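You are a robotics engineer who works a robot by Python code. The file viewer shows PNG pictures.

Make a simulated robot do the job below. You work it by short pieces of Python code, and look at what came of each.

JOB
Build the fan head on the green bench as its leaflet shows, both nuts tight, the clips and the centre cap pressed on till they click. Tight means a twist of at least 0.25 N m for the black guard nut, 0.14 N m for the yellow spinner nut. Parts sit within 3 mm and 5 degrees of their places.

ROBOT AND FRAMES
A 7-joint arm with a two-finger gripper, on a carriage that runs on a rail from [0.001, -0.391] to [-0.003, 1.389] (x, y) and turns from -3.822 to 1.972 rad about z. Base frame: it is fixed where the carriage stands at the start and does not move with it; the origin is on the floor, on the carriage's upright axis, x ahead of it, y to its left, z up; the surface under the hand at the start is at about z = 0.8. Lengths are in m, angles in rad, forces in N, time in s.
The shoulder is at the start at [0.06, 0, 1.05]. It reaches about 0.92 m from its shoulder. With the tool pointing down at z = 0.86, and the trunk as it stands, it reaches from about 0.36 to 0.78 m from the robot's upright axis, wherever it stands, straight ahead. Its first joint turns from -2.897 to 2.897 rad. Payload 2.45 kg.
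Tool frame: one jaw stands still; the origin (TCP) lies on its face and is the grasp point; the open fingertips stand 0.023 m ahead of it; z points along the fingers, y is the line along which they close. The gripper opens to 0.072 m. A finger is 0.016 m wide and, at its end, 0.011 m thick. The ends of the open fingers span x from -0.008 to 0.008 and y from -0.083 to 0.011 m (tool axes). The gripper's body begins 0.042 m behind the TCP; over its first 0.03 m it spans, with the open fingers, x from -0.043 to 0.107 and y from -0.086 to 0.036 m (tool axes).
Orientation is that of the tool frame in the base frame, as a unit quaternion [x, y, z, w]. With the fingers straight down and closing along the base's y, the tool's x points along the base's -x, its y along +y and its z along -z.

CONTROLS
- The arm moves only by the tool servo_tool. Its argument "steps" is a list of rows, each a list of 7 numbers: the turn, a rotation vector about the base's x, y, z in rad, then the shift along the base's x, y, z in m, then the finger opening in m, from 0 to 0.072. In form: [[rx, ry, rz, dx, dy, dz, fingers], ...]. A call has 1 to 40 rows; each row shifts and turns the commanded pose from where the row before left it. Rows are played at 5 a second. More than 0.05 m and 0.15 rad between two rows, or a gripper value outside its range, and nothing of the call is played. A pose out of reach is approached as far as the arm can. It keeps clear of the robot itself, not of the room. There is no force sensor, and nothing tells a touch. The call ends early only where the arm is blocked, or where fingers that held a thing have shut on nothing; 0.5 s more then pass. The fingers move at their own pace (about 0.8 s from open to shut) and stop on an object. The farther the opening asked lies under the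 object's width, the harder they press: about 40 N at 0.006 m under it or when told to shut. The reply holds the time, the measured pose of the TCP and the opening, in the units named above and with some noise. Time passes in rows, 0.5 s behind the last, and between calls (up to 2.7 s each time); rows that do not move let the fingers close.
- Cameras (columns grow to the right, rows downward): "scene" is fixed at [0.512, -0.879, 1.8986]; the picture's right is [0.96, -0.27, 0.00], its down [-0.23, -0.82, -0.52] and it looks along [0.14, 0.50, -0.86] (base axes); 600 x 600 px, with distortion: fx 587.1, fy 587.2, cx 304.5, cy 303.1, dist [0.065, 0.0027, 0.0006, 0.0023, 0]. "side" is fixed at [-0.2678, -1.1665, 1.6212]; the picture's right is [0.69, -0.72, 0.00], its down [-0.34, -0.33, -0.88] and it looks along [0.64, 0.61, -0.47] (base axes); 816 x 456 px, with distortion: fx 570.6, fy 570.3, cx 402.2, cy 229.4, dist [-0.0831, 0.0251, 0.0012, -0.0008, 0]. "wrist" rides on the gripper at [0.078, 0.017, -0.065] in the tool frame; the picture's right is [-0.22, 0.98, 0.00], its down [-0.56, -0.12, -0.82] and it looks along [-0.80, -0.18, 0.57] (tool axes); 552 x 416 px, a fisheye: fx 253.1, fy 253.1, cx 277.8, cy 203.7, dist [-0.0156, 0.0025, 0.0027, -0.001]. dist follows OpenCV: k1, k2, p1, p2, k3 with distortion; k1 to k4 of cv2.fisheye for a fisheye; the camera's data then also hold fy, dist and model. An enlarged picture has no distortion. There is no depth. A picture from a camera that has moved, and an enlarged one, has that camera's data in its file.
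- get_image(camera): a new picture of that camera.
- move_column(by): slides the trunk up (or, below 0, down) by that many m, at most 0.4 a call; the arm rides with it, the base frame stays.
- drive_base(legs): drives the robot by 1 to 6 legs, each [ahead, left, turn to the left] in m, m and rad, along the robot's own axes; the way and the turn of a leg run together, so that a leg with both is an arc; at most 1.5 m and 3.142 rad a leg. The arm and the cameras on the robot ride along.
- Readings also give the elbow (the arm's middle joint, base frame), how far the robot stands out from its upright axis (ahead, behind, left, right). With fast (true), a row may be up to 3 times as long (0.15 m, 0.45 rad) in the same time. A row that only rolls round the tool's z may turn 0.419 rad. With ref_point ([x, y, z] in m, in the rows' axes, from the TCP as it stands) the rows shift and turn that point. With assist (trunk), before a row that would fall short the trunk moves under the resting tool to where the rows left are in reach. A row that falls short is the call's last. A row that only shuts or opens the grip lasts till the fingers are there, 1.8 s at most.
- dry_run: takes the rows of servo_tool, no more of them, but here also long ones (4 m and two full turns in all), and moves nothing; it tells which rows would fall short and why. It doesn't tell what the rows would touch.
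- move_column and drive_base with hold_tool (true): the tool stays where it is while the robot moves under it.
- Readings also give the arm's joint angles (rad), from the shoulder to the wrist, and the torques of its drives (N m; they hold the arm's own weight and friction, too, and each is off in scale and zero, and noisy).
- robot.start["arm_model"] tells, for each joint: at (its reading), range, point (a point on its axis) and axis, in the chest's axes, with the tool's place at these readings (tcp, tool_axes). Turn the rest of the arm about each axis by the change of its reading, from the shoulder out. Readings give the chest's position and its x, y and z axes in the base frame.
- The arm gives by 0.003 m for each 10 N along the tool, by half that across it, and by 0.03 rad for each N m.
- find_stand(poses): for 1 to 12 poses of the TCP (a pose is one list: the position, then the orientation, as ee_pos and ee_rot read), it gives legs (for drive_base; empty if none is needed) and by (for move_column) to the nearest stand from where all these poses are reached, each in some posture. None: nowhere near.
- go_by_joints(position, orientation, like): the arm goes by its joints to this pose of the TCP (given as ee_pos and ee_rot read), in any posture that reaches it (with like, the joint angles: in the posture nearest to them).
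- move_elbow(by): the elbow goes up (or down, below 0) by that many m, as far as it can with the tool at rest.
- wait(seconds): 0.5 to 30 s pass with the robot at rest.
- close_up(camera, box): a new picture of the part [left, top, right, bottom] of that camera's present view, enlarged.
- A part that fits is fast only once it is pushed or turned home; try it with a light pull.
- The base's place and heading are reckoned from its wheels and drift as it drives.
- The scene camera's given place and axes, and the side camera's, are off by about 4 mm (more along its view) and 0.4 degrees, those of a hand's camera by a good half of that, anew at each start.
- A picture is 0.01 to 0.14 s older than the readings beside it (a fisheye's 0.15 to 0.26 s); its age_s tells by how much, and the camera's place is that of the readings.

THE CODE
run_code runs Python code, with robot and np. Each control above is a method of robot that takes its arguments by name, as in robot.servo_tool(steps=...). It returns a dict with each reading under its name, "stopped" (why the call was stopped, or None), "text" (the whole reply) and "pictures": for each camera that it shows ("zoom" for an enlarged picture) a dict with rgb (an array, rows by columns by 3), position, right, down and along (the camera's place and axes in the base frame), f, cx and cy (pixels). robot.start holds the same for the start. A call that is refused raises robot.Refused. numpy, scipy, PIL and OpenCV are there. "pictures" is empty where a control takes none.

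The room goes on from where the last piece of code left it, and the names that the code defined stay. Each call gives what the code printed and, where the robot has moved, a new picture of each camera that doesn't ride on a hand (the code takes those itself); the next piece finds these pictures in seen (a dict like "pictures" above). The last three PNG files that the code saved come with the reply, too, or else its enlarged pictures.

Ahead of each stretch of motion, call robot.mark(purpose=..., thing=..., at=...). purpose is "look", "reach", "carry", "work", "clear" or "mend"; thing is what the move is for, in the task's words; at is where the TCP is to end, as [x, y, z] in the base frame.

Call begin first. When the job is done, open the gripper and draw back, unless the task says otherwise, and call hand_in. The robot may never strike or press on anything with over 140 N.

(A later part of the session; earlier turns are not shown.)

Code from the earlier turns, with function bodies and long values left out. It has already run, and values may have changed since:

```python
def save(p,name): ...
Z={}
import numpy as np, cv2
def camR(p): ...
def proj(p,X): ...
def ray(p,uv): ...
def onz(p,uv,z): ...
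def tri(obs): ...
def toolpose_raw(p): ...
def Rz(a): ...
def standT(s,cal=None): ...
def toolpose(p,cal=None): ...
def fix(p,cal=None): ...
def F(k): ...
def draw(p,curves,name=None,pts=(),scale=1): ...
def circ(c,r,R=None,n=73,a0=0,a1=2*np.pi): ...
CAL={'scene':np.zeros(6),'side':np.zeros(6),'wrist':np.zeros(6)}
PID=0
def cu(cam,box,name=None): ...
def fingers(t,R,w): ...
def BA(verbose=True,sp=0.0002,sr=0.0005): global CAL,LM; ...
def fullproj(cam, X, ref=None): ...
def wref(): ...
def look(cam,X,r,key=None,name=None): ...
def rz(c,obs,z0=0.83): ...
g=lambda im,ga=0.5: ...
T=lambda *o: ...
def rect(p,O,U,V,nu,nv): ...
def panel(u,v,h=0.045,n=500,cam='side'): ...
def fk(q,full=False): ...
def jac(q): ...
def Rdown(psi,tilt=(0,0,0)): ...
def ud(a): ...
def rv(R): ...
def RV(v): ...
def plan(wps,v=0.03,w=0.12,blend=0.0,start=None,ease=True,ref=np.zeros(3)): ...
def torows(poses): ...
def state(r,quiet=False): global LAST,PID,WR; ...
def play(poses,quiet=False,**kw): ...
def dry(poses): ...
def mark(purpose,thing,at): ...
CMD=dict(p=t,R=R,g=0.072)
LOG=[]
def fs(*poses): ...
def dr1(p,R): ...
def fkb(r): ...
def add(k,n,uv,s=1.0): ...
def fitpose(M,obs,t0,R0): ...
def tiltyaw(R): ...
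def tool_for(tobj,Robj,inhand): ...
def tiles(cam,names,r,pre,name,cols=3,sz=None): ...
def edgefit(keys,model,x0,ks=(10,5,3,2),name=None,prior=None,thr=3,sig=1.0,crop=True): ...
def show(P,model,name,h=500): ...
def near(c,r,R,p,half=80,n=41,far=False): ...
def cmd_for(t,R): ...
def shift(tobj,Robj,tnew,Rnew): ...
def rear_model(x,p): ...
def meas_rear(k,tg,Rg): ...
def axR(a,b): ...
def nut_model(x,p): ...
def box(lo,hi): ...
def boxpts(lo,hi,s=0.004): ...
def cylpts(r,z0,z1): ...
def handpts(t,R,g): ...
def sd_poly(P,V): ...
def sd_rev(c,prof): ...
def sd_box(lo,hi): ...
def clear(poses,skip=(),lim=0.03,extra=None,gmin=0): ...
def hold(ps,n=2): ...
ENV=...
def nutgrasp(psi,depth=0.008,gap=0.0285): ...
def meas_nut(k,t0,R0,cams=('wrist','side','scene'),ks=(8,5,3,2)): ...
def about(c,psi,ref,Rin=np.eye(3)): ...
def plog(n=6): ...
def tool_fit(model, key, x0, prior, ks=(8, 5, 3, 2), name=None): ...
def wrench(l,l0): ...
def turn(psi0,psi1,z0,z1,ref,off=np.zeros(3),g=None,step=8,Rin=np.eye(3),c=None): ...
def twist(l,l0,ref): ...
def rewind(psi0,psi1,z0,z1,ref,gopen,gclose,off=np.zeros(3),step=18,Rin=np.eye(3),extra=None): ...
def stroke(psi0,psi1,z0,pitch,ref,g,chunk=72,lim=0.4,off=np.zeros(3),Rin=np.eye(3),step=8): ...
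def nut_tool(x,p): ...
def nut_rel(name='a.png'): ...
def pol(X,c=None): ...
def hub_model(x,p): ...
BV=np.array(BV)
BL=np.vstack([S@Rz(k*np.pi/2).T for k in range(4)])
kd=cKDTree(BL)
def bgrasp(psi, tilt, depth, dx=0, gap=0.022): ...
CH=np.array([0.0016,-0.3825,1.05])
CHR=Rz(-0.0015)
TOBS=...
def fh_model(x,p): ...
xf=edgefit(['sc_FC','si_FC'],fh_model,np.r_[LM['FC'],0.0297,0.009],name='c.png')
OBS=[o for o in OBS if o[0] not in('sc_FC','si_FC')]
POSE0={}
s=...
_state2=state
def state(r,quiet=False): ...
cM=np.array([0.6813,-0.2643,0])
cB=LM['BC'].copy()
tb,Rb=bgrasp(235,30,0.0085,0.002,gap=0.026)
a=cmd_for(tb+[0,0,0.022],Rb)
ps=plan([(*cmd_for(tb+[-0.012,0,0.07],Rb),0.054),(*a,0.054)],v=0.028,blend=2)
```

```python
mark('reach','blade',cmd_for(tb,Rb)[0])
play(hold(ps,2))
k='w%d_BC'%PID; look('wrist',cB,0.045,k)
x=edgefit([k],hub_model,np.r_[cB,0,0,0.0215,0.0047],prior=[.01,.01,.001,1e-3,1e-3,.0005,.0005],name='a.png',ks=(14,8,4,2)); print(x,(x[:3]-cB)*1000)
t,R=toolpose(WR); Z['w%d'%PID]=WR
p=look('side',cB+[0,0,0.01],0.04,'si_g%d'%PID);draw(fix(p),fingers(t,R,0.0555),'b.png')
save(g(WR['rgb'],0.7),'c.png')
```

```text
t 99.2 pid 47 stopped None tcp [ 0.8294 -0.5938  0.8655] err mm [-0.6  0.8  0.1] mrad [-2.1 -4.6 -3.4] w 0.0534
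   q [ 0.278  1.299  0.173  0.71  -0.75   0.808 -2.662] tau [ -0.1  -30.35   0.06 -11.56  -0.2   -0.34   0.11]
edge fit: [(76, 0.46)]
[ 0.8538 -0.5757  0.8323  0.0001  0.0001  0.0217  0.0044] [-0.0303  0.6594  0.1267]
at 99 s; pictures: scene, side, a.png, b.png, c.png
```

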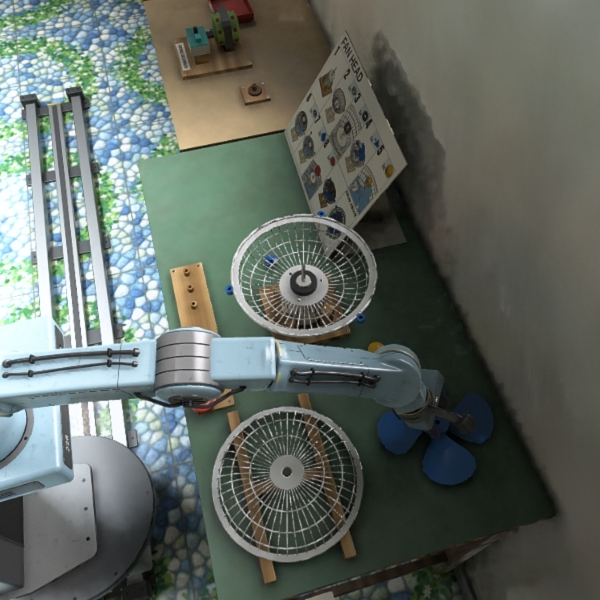

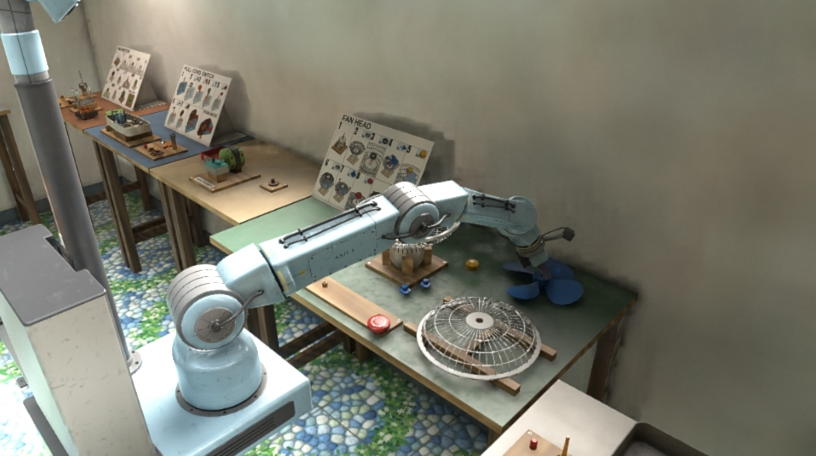

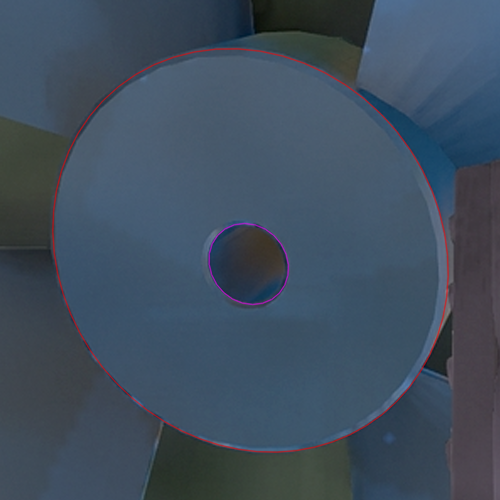

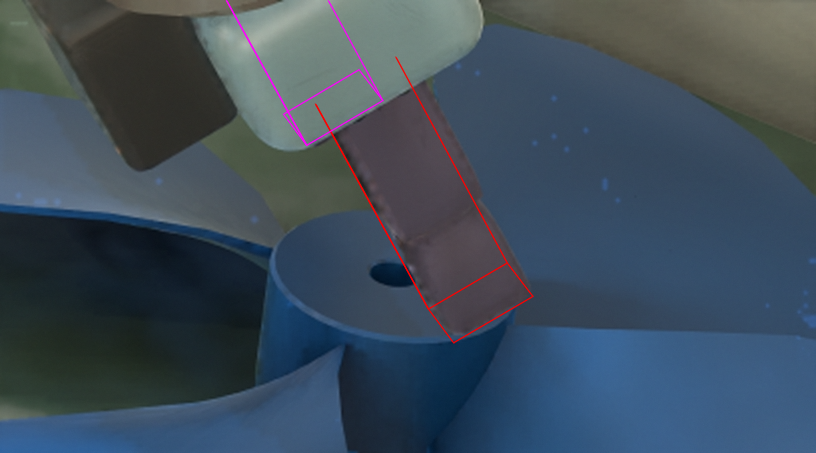

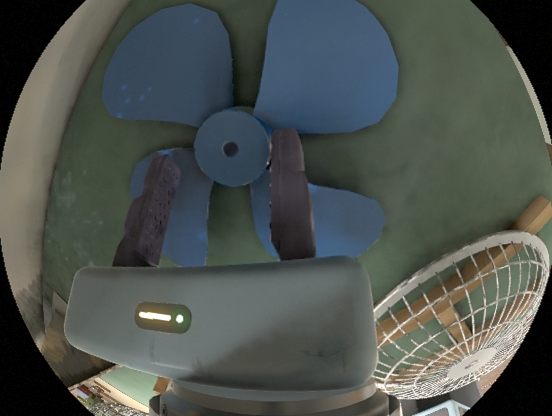

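```python
add(k,'BC',proj(F(k),x[:3]),2)
a=cmd_for(*bgrasp(235,30,0.0085,0.002,gap=0.025)); b=cmd_for(*bgrasp(235,30,0.0085,0.002,gap=0.0226))
ps=plan([(*a,0.053)],v=0.007,ease=False)+[(*b,0.05),(*b,0.045),(*b,0.036)]
play(hold(ps,1))
t,R=toolpose(WR)
k='w%d_BC'%PID; look('wrist',cB,0.035,k)
x=edgefit([k],hub_model,np.r_[cB,0,0,0.0217,0.0044],prior=[.01,.01,.002,1e-3,1e-3,.00005,.0005],name='a.png',ks=(14,8,4,2)); print(x,(x[:3]-cB)*1000)
p=look('side',cB+[0,0,0.0],0.04);save(g(p['rgb'],0.7),'b.png')
save(g(WR['rgb'],0.7),'c.png')
b_in=(R.T@(x[:3]-t),R.T.copy()); print(b_in)
```

```text
t 101.4 pid 48 stopped None tcp [ 0.8312 -0.5921  0.8433] err mm [-0.8 -0.3 -0.2] mrad [ 1.8 -2.6 -2.4] w 0.0427
   q [ 0.272  1.342  0.169  0.682 -0.752  0.789 -2.649] tau [ -0.32 -29.89  -0.02 -11.84  -0.22  -0.34   0.09]
edge fit: [(70, 0.39)]
[ 0.8525 -0.5784  0.8332  0.0001  0.0001  0.0217  0.0043] [-1.3739 -2.0328  1.0368]
(array([ 0.0035, -0.0209,  0.0139]), array([[ 0.7064, -0.4987,  0.5023],
       [-0.5756, -0.8177, -0.0024],
       [ 0.412 , -0.2874, -0.8647]]))
at 101 s; pictures: scene, side, a.png, b.png, c.png
```

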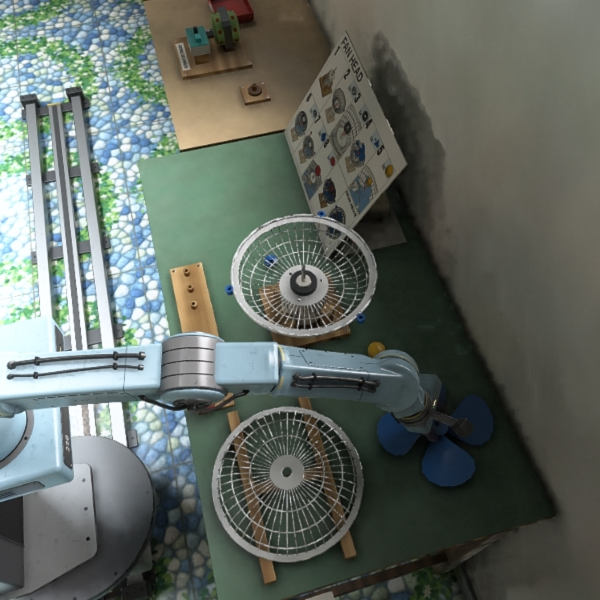

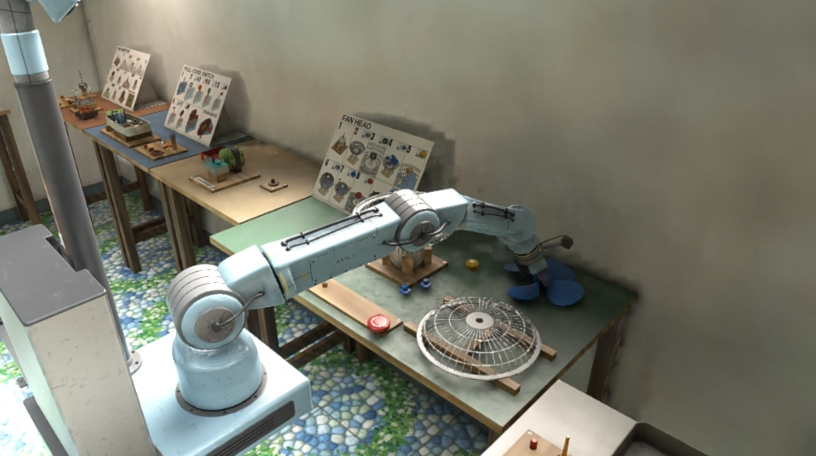

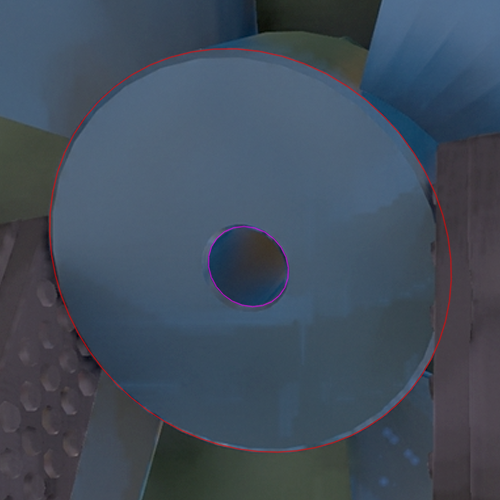

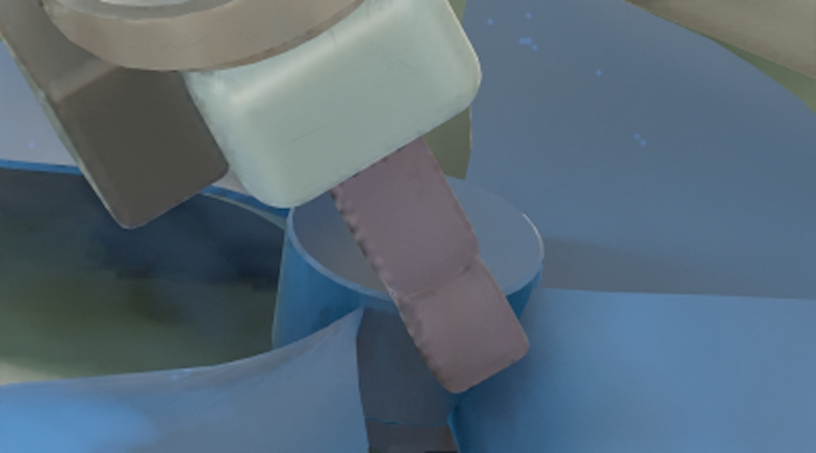

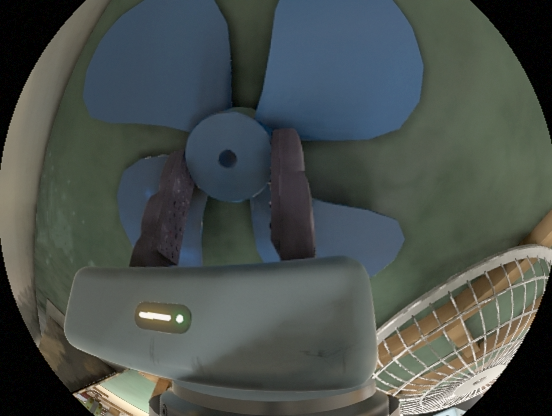

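```python
so=F('si_BC')['position']
for yaw in range(-30,20,5):
    c=cM+[0,0,1.025]; Rb_=Rz(np.radians(yaw)); out=[]
    for a in (168-6,168,168+6,168+20):
        P=0.022*ud(a)+[0,0,-0.029]; d=Rb_.T@(so-c)-P; d/=np.linalg.norm(d)
        out.append(round(kd.query(P+np.linspace(0.002,0.15,200)[:,None]*d)[0].min()*1000,1))
    print(yaw,out)
BLP=np.vstack([BL[::7],cylpts(0.022,-0.032,0)])
def btool(c,yaw): return cmd_for(*tool_for(c,Rz(np.radians(yaw)),b_in))
wp=[(*btool(cB+[-0.006,0,0.05],0),None),(*btool([0.80,-0.55,1.0],0),None),(*btool([0.765,-0.46,1.045],-2),None),(*btool(cM+[0.01,-0.03,1.045],-5),None),(*btool(cM+[0,0,1.028],-5),None)]
ps=plan(wp,v=0.028,blend=2); clear(ps,skip=('blade',),extra=b_in[0]+BLP@b_in[1].T,gmin=0.044); dry(ps);
```

```text
-30 [np.float64(9.6), np.float64(11.3), np.float64(11.6), np.float64(9.0)]
-25 [np.float64(9.6), np.float64(11.3), np.float64(13.1), np.float64(10.5)]
-20 [np.float64(9.6), np.float64(11.3), np.float64(13.1), np.float64(12.1)]
-15 [np.float64(9.6), np.float64(11.3), np.float64(13.0), np.float64(13.8)]
-10 [np.float64(9.6), np.float64(11.3), np.float64(13.0), np.float64(15.4)]
-5 [np.float64(7.3), np.float64(8.6), np.float64(10.0), np.float64(13.7)]
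0 [np.float64(3.2), np.float64(4.6), np.float64(6.1), np.float64(10.1)]
5 [np.float64(0.6), np.float64(0.4), np.float64(1.7), np.float64(5.8)]
10 [np.float64(0.6), np.float64(0.6), np.float64(0.3), np.float64(0.9)]
15 [np.float64(0.6), np.float64(0.2), np.float64(0.7), np.float64(0.3)]
clear: table/held 9.8@0, motor/held 22.9@19, table/fix 28.3@0, table/mov 28.3@0 | rows 21
every row is in reach
at 101 s; pictures: scene, side
```

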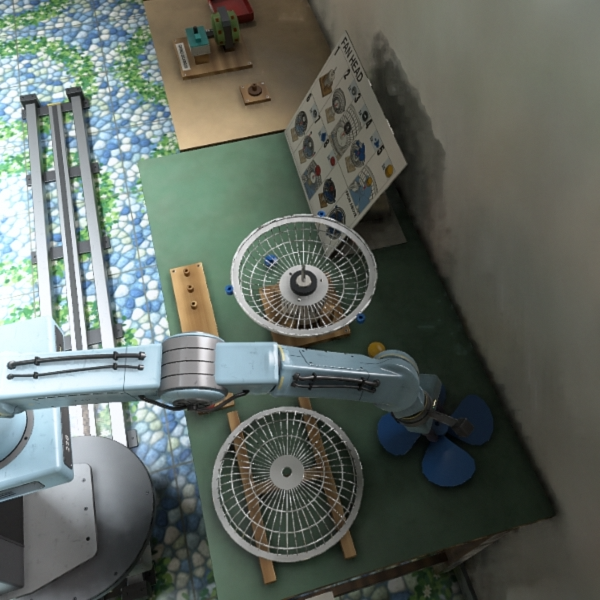

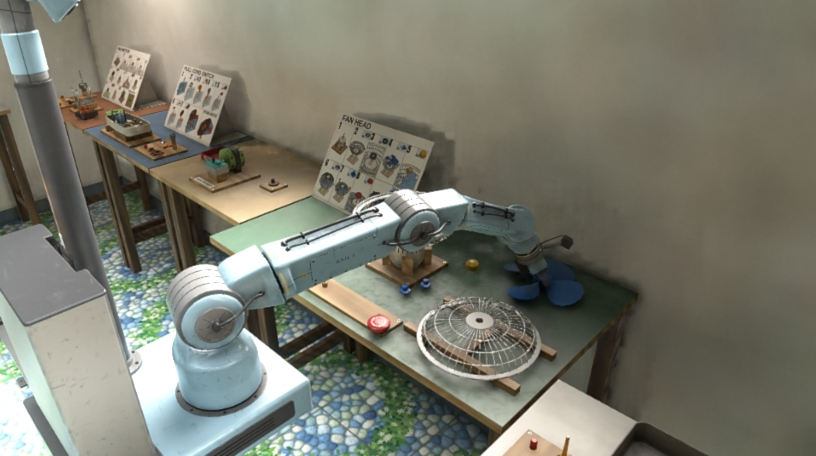

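```python
wp=[(*btool(cB+[-0.006,0,0.05],0),None),(*btool([0.80,-0.55,1.0],0),None),(*btool([0.765,-0.46,1.045],-1),None),(*btool(cM+[0.01,-0.03,1.042],-2),None),(*btool(cM+[0,0,1.024],-2),None)]
ps=plan(wp,v=0.028,blend=2)
mark('carry','blade',btool(cM+[0,0,0.968],10)[0])
play(hold(ps,2))
t,R=toolpose(WR); tb=t+R@b_in[0]; Rbl=R@b_in[1]; Z['w%d'%PID]=WR
p=look('side',tb+[0,0,-0.025],0.03,'si%d_B'%PID);save(cv2.resize(g(p['rgb'],0.6),None,fx=1.5,fy=1.5,interpolation=cv2.INTER_CUBIC),'a.png')
p=look('scene',tb,0.13,'sc%d_Bw'%PID);save(g(p['rgb'],0.7),'b.png')
save(g(WR['rgb'],0.7),'c.png')
print(proj(F('si%d_B'%PID),[tb+Rbl@(0.022*ud(a)+[0,0,-0.029]) for a in (158,168,178,213,258)])*1.5)
```

```text
t 106.1 pid 49 stopped None tcp [ 0.6602 -0.2769  1.034 ] err mm [-0.9 -0.4 -0.1] mrad [-1.9 -2.3 -0.8] w 0.0418
   q [-0.283  0.627  0.023  1.593 -0.915  0.84  -1.922] tau [ -0.43 -21.59  -0.51 -11.71  -0.38  -0.1    0.04]
[[428.8552 404.6028]
 [444.0625 417.6816]
 [464.3824 429.4359]
 [565.7233 455.2341]
 [713.4691 444.0939]]
at 106 s; pictures: scene, side, a.png, b.png, c.png
```

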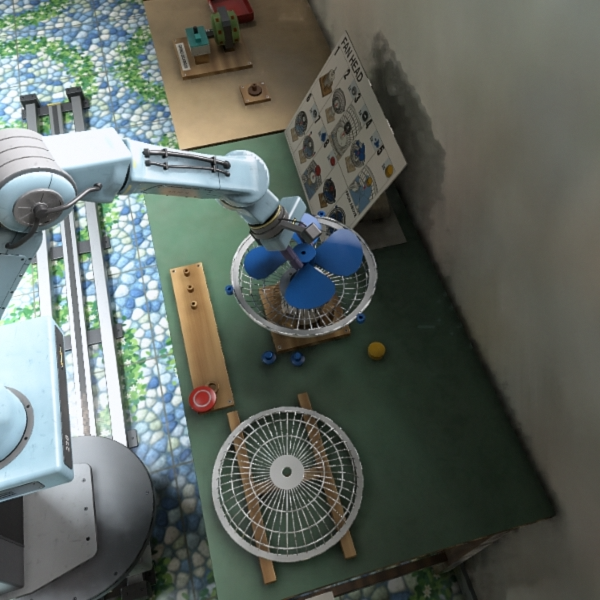

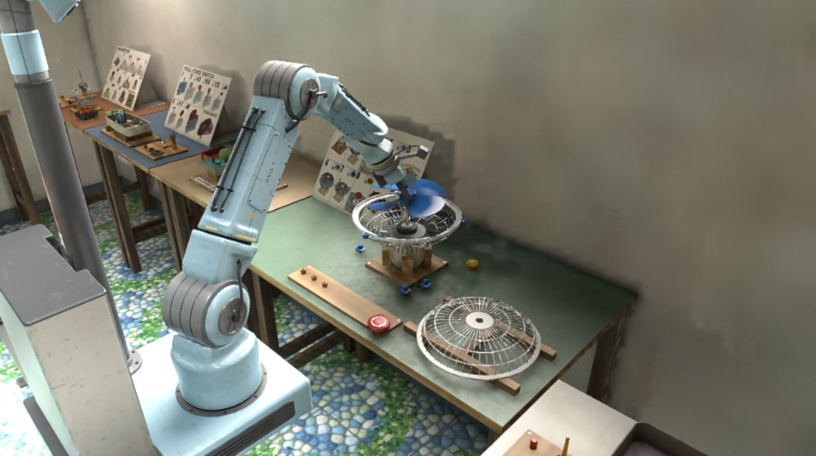

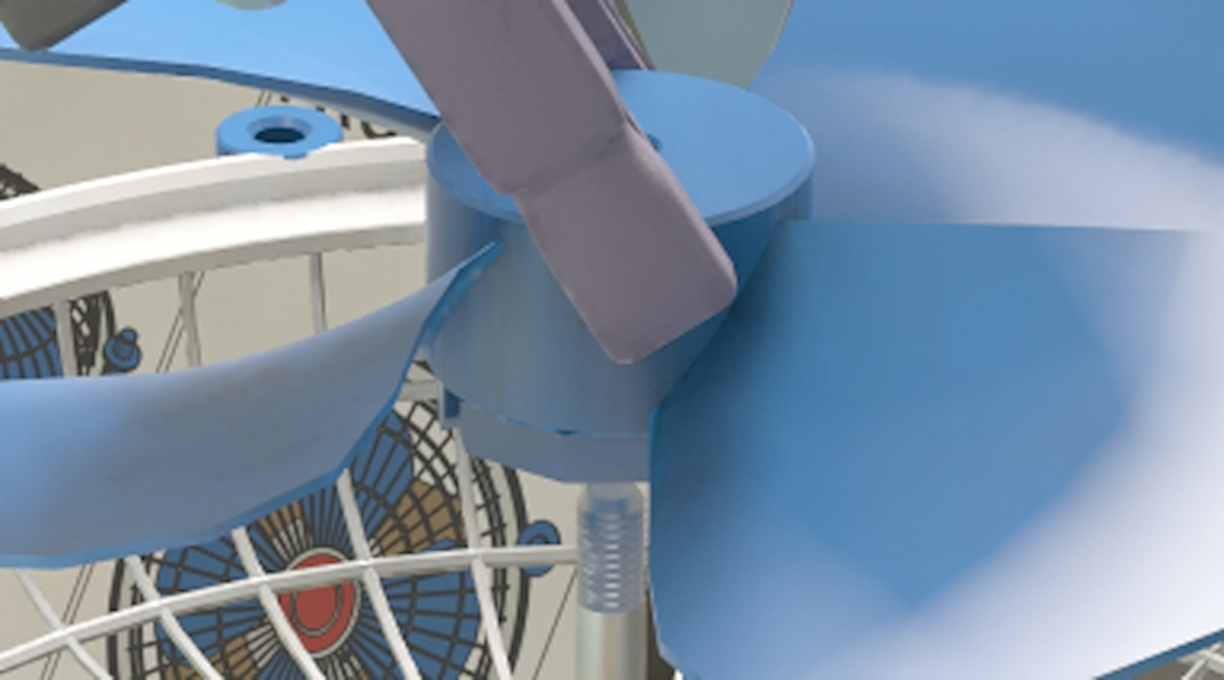

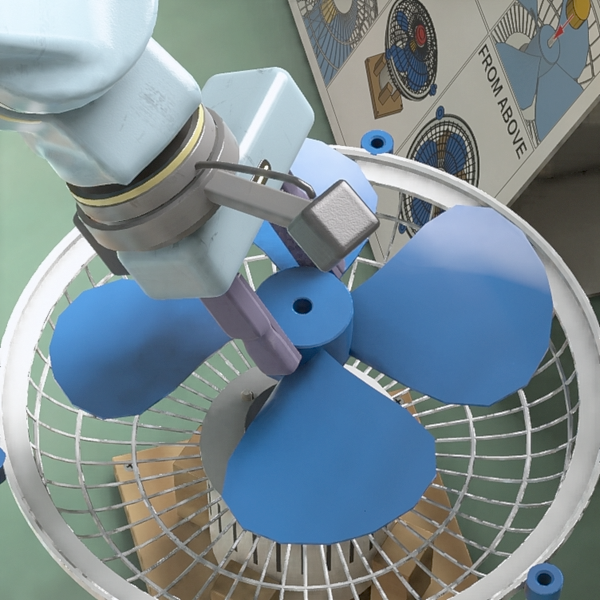

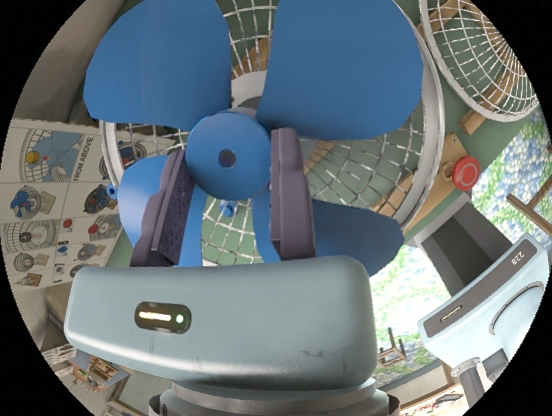

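```python
im=np.mean([look('side',tb+[0,0,-0.025],0.03)['rgb'].astype(float) for i in range(4)],0)
c=g(im[200:350,250:470],0.6); save(cv2.resize(c,None,fx=5,fy=5,interpolation=cv2.INTER_CUBIC),'a.png')
c=g(Z['w46_BC']['rgb'][30:150,240:400],0.45); c2=g(Z['si_BC']['rgb'][300:420,320:480],0.45); save(cv2.resize(np.hstack([c,c2]),None,fx=4,fy=4,interpolation=cv2.INTER_CUBIC),'b.png')
def blade_model(x,p):
    R=RV(x[3:6]); t=x[:3]; cs=[circ(t+R@[0,0,-0.0004],0.0217,R,61),circ(t+R@[0,0,-0.0003],0.0044,R,25)]
    if p.get('wide'):
        for k in range(4):
            V_=BV@Rz(k*np.pi/2).T; cs.append(t+np.vstack([np.linspace(V_[i],V_[i+1],7)[1:-1] for i in range(1,10)])@R.T)
    return cs
def meas_blade(tb,Rbl,name='c.png',ks=(10,6,4,2)):
    k=PID; look('side',tb,0.035,'si%d_Bh'%k);look('scene',tb,0.04,'sc%d_Bh'%k);look('side',tb,0.07,'si%d_Bw'%k)['wide']=1;look('scene',tb,0.125,'sc%d_Bw'%k)['wide']=1
    x=edgefit(['si%d_Bh'%k,'sc%d_Bh'%k,'si%d_Bw'%k,'sc%d_Bw'%k],blade_model,np.r_[tb,rv(Rbl)],ks=ks,name=name); print(x[:3],tiltyaw(RV(x[3:]))); return x[:3],RV(x[3:])
tb,Rbl=meas_blade(tb,Rbl)
```

```text
edge fit: [(36, 1.02), (55, 0.95), (166, 0.71), (218, 0.56)]
[ 0.6814 -0.2655  1.0226] (array([-0.14, -0.18]), np.float64(-2.95))
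at 106 s; pictures: a.png, b.png, c.png
```

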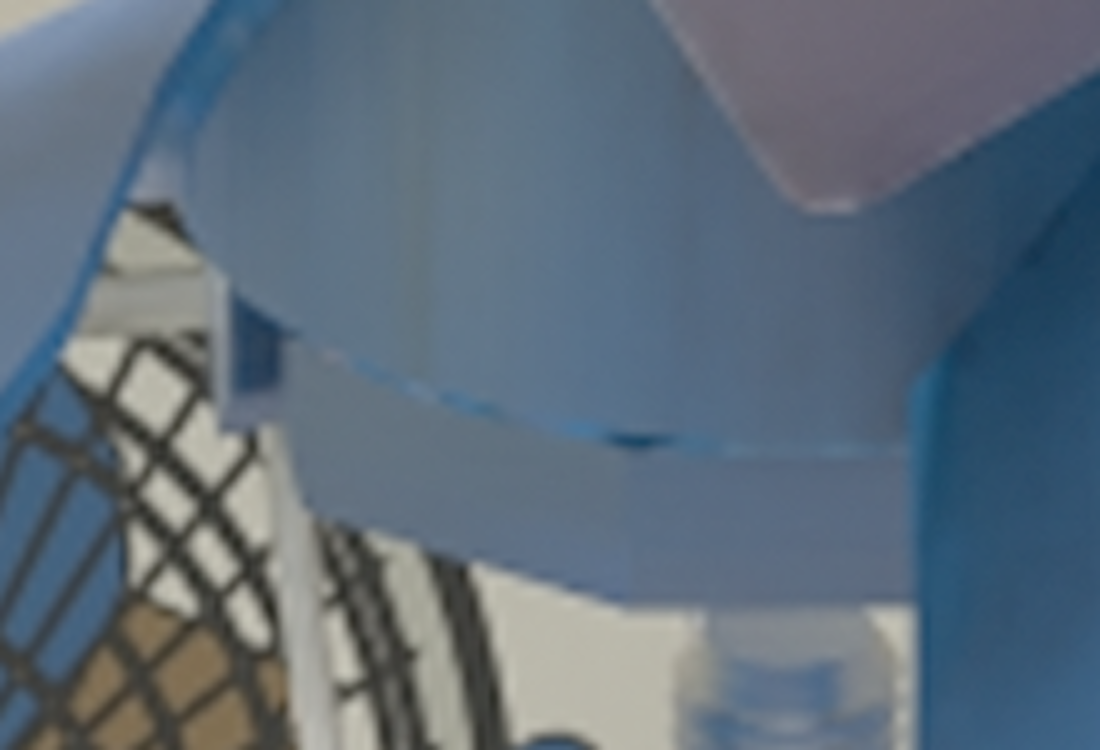

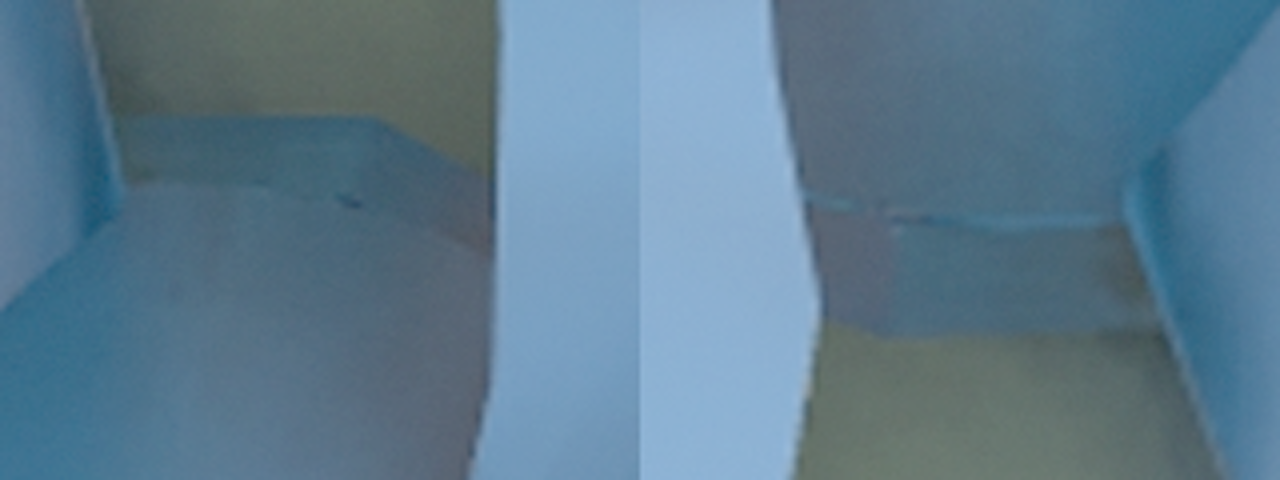

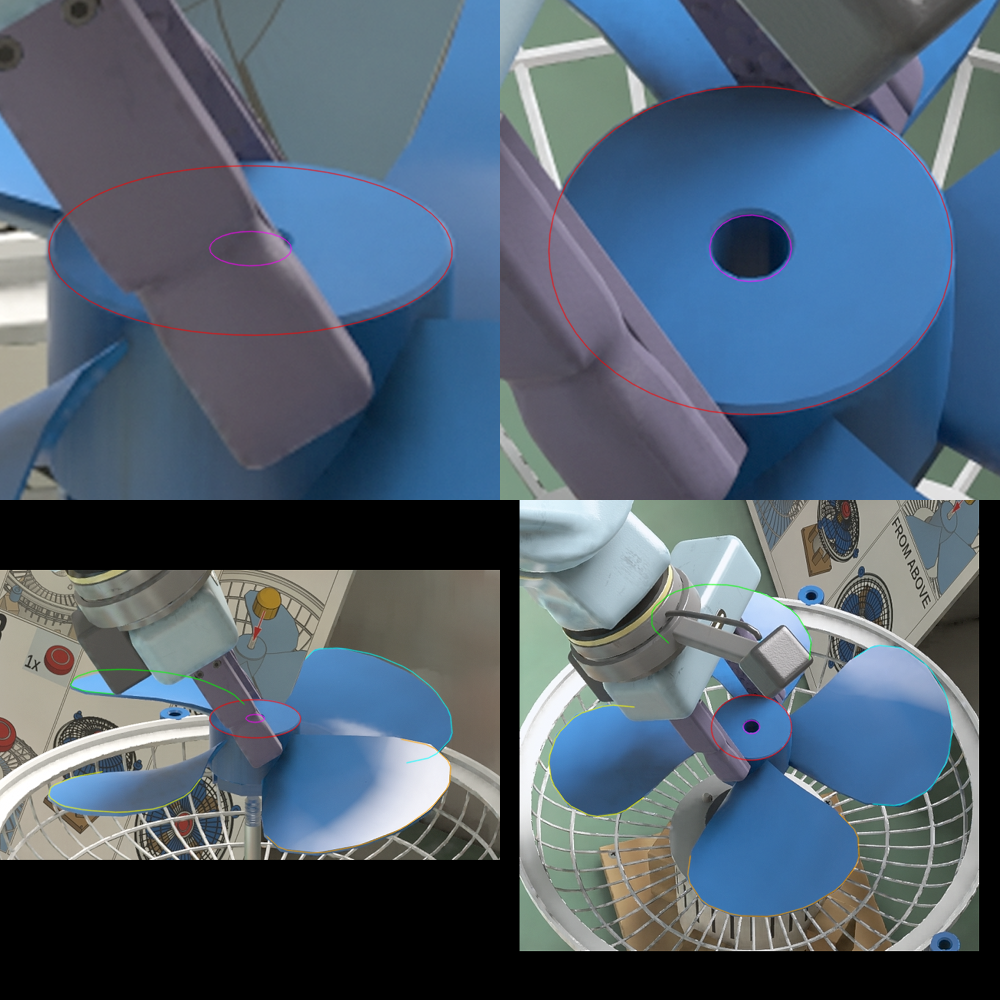

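```python
e=onz(F('w44_nut'),[(261,346),(363,372)],0.9395); print(e,np.degrees(np.arctan2(*(e[1]-e[0])[1::-1])))
e=onz(F('w40_nut'),[(273,330),(348,387)],0.9395); print(e,np.degrees(np.arctan2(*(e[1]-e[0])[1::-1])))
BV=BV-[0,0,0.0005]
tb,Rbl=meas_blade(tb+[0,0,0.0005],Rbl,ks=(4,3,2))
t,R=toolpose(WR); print(b_in[0]); b_in=(R.T@(tb-t),R.T@Rbl); print(b_in[0])
YB=-74.4
ps=plan([(*btool(cM+[0,0,1.016],YB),None)],w=0.13,ref=b_in[0]); clear(ps,skip=('blade',),extra=b_in[0]+BLP@b_in[1].T,gmin=0.044,lim=0.08); dry(ps)
play(hold(ps,1))
t,R=toolpose(WR); tb,Rbl=meas_blade(t+R@b_in[0],R@b_in[1],'a.png')
p=look('side',tb+[0,0,-0.025],0.03,'si%d_B'%PID);save(g(p['rgb'],0.6),'b.png')
```

```text
[[ 0.6811 -0.2746  0.9395]
 [ 0.6799 -0.2545  0.9395]] 93.60643599563134
[[ 0.6801 -0.2756  0.9395]
 [ 0.6799 -0.2555  0.9395]] 90.75035936132902
edge fit: [(43, 0.69), (58, 0.8), (165, 0.54), (224, 0.46)]
[ 0.6815 -0.2655  1.0228] (array([-0.2 , -0.51]), np.float64(-3.08))
[ 0.0035 -0.0209  0.0139]
[ 0.0041 -0.0209  0.0155]
clear: motor/held 17.8@11, motor/fix 30.5@11, motor/mov 30.5@11, rear/held 42.2@11, sock180/held 46.3@11, sock300/held 49.5@6, sock60/held 52.6@2 | rows 12
every row is in reach
t 108.9 pid 50 stopped None tcp [ 0.6667 -0.248   1.0274] err mm [0.9 0.6 0.1] mrad [1.2 1.4 2.1] w 0.0418
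   q [-0.431  0.967 -0.236  0.942 -0.845  1.897 -1.552] tau [ -0.62 -26.76  -2.47 -11.21  -0.58   0.06   0.11]
edge fit: [(59, 0.94), (56, 0.4), (173, 0.55), (233, 0.54)]
[ 0.6833 -0.2629  1.0164] (array([ 0.17, -0.15]), np.float64(-74.15))
at 109 s; pictures: scene, side, c.png, a.png, b.png
```

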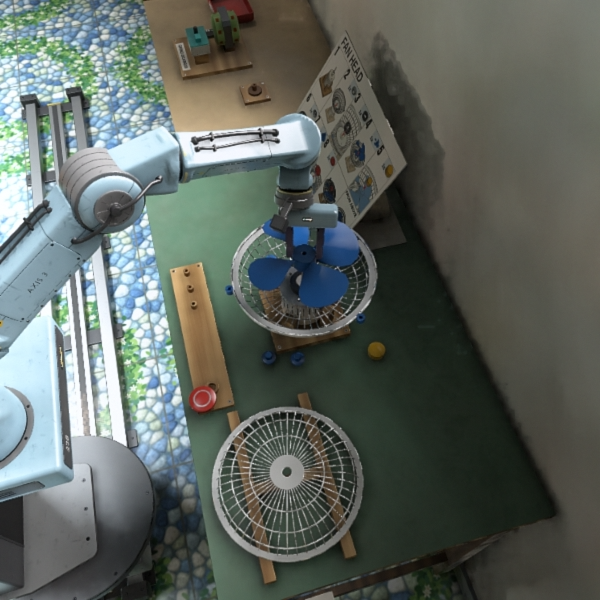

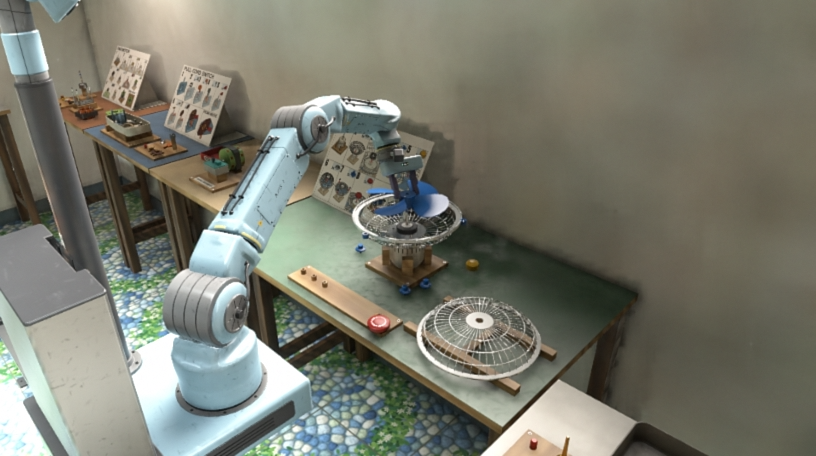

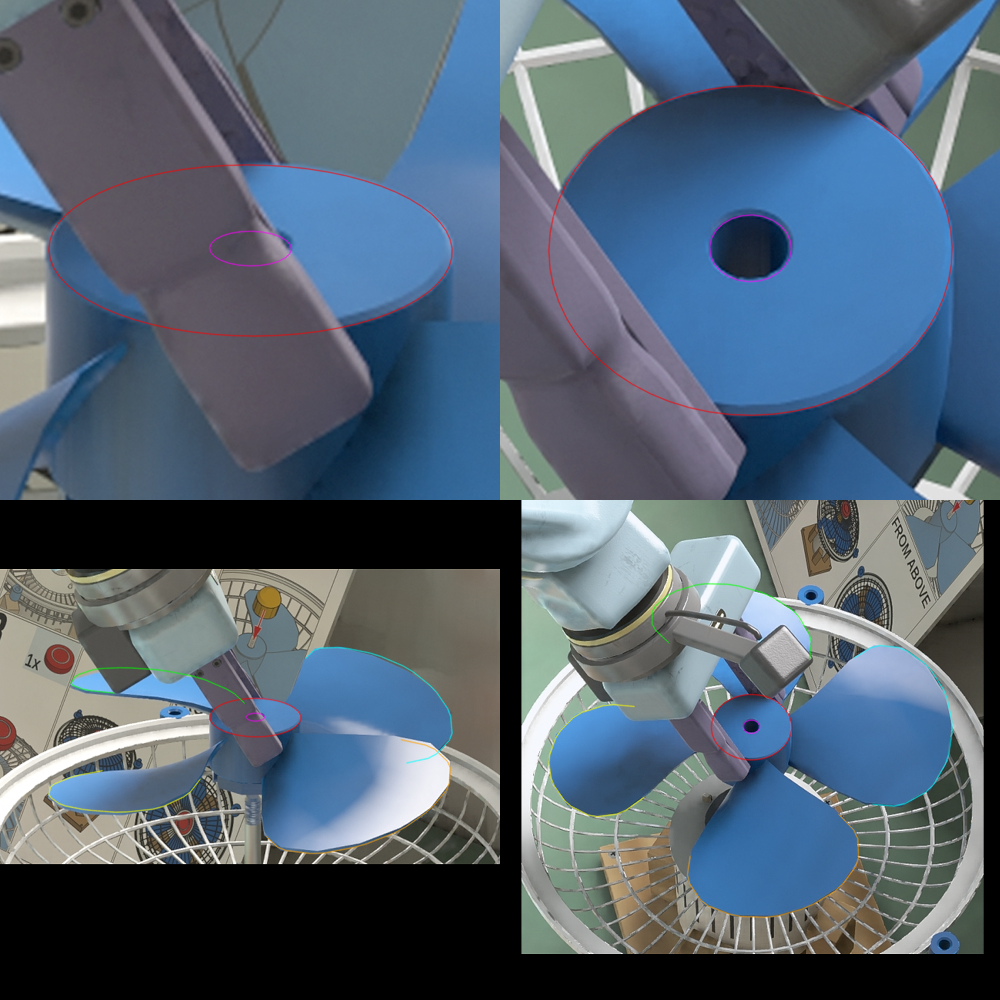

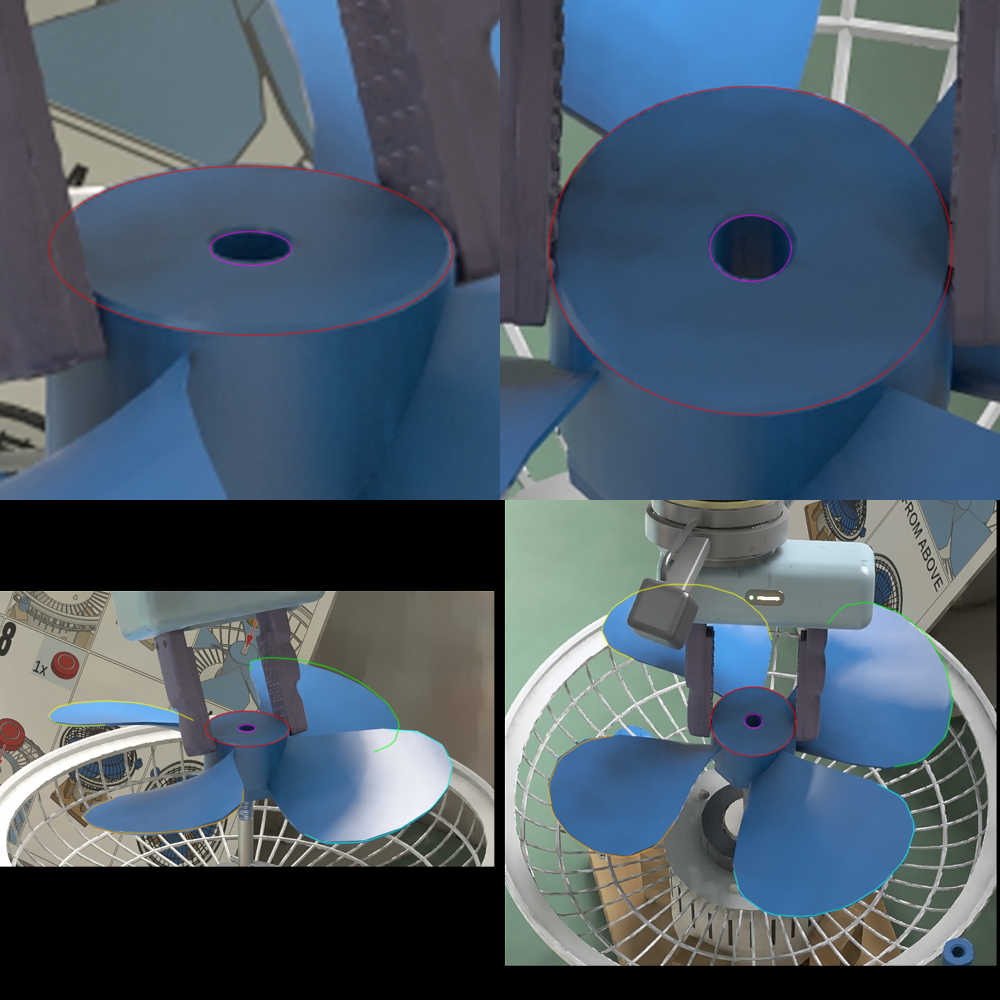

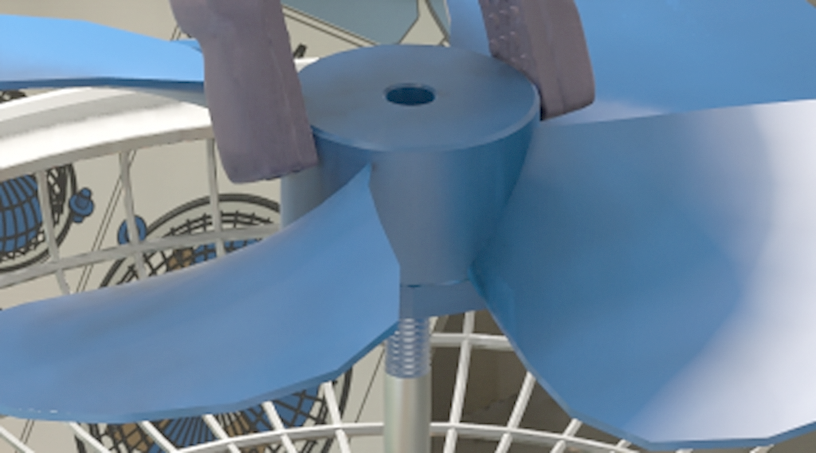

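```python
RB=Rz(np.radians(YB))
p1=CMD['p']+(cM+[0,0,1.0125]-tb)
play(hold([(0.5*(CMD['p']+p1),CMD['R'],CMD['g']),(p1,CMD['R'],CMD['g'])],1)); Lfree=LOG[-1]
tb,Rbl=meas_blade(cM+[0,0,1.0125],Rbl,'a.png')
```

```text
t 109.8 pid 51 stopped None tcp [ 0.6647 -0.2489  1.0233] err mm [ 1.   1.1 -0.2] mrad [2.8 1.1 4.4] w 0.0418
   q [-0.431  0.963 -0.232  0.962 -0.836  1.874 -1.536] tau [ -0.6  -27.08  -2.39 -10.76  -0.62  -0.01   0.1 ]
edge fit: [(52, 0.79), (60, 0.5), (165, 0.66), (225, 0.57)]
[ 0.682  -0.2643  1.0119] (array([ 0.25, -0.14]), np.float64(-74.15))
at 110 s; pictures: scene, side, a.png
```

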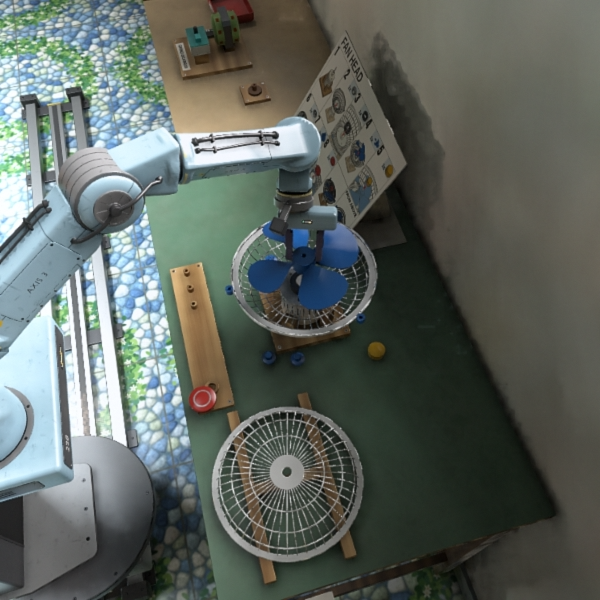

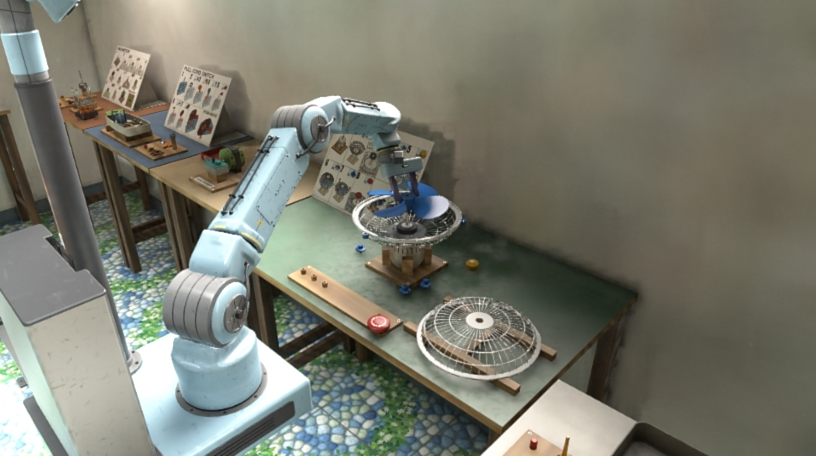

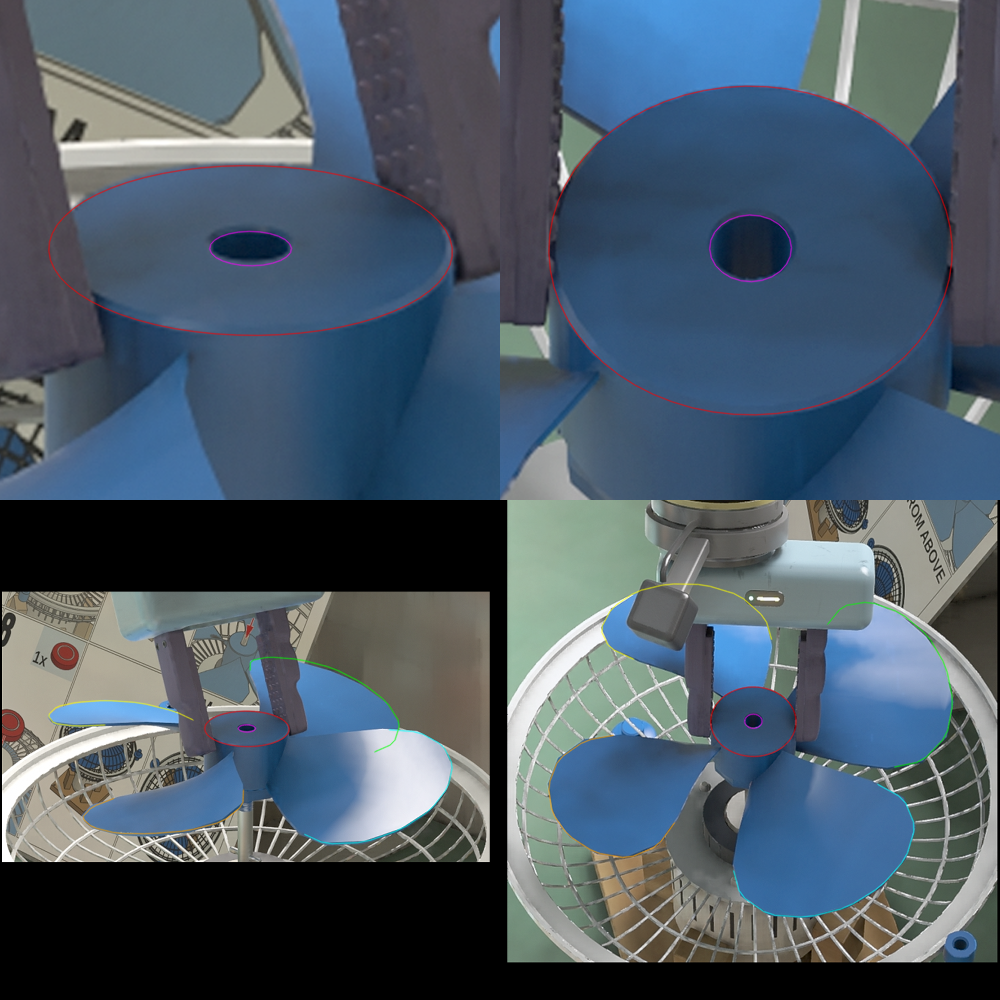

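```python
pz=CMD['p']+[-0.0006,0,0]-[0,0,1.0119]
for z,v in ((1.003,0.003),(0.977,0.006),(0.970,0.003),(0.9665,0.002)):
    play(plan([(pz+[0,0,z],None,None)],v=v,ease=False)); w=wrench(LOG[-1],Lfree); print(z,w)
    if w[2]<-5: break
t,R=toolpose(WR); tb,Rbl=meas_blade(cM+[0,0,(t+R@b_in[0])[2]],Rbl,'a.png')
```

```text
t 110.7 pid 52 stopped None tcp [ 0.664  -0.2491  1.0141] err mm [ 0.8  0.9 -0.5] mrad [-0.4  0.8  4.9] w 0.0418
   q [-0.431  0.967 -0.225  0.983 -0.826  1.843 -1.51 ] tau [ -0.01 -26.94  -2.3  -11.05  -0.58   0.08   0.09]
1.003 [ 3.3418  0.5391  0.4604 -0.0283  0.6073 -0.3179]
t 112.1 pid 53 stopped None tcp [ 0.6639 -0.2494  0.9895] err mm [0.7 0.6 0.9] mrad [ 3.9 -4.3  7.8] w 0.0418
   q [-0.428  0.984 -0.211  1.021 -0.796  1.763 -1.449] tau [  0.31 -25.68  -2.66  -9.02  -0.59   0.55   0.09]
0.977 [-3.88   -2.2738 -1.7384 -0.039   0.0785 -0.024 ]
t 113.2 pid 54 stopped None tcp [ 0.6639 -0.2495  0.982 ] err mm [0.7 0.5 0.4] mrad [ 0.6 -0.1  5.7] w 0.0418
   q [-0.426  0.997 -0.209  1.019 -0.792  1.758 -1.442] tau [  0.14 -26.7   -2.26 -10.87  -0.61   0.09   0.1 ]
0.97 [ 2.9079  0.262  -0.1053 -0.0693  0.5643 -0.2953]
t 113.8 pid 55 stopped None tcp [ 0.6637 -0.2495  0.9775] err mm [ 0.6  0.4 -0.6] mrad [ 2.4 -0.7  3.6] w 0.0418
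   q [-0.426  1.002 -0.208  1.023 -0.789  1.747 -1.433] tau [ -0.12 -27.    -2.11 -11.11  -0.67   0.19   0.04]
0.9665 [ 3.9972  1.1534  0.806  -0.2427  0.8928 -0.3747]
edge fit: [(49, 0.73), (56, 0.48), (193, 0.81), (223, 0.5)]
[ 0.6808 -0.2651  0.9666] (array([ 0.37, -0.14]), np.float64(-74.15))
at 114 s; pictures: scene, side, a.png
```

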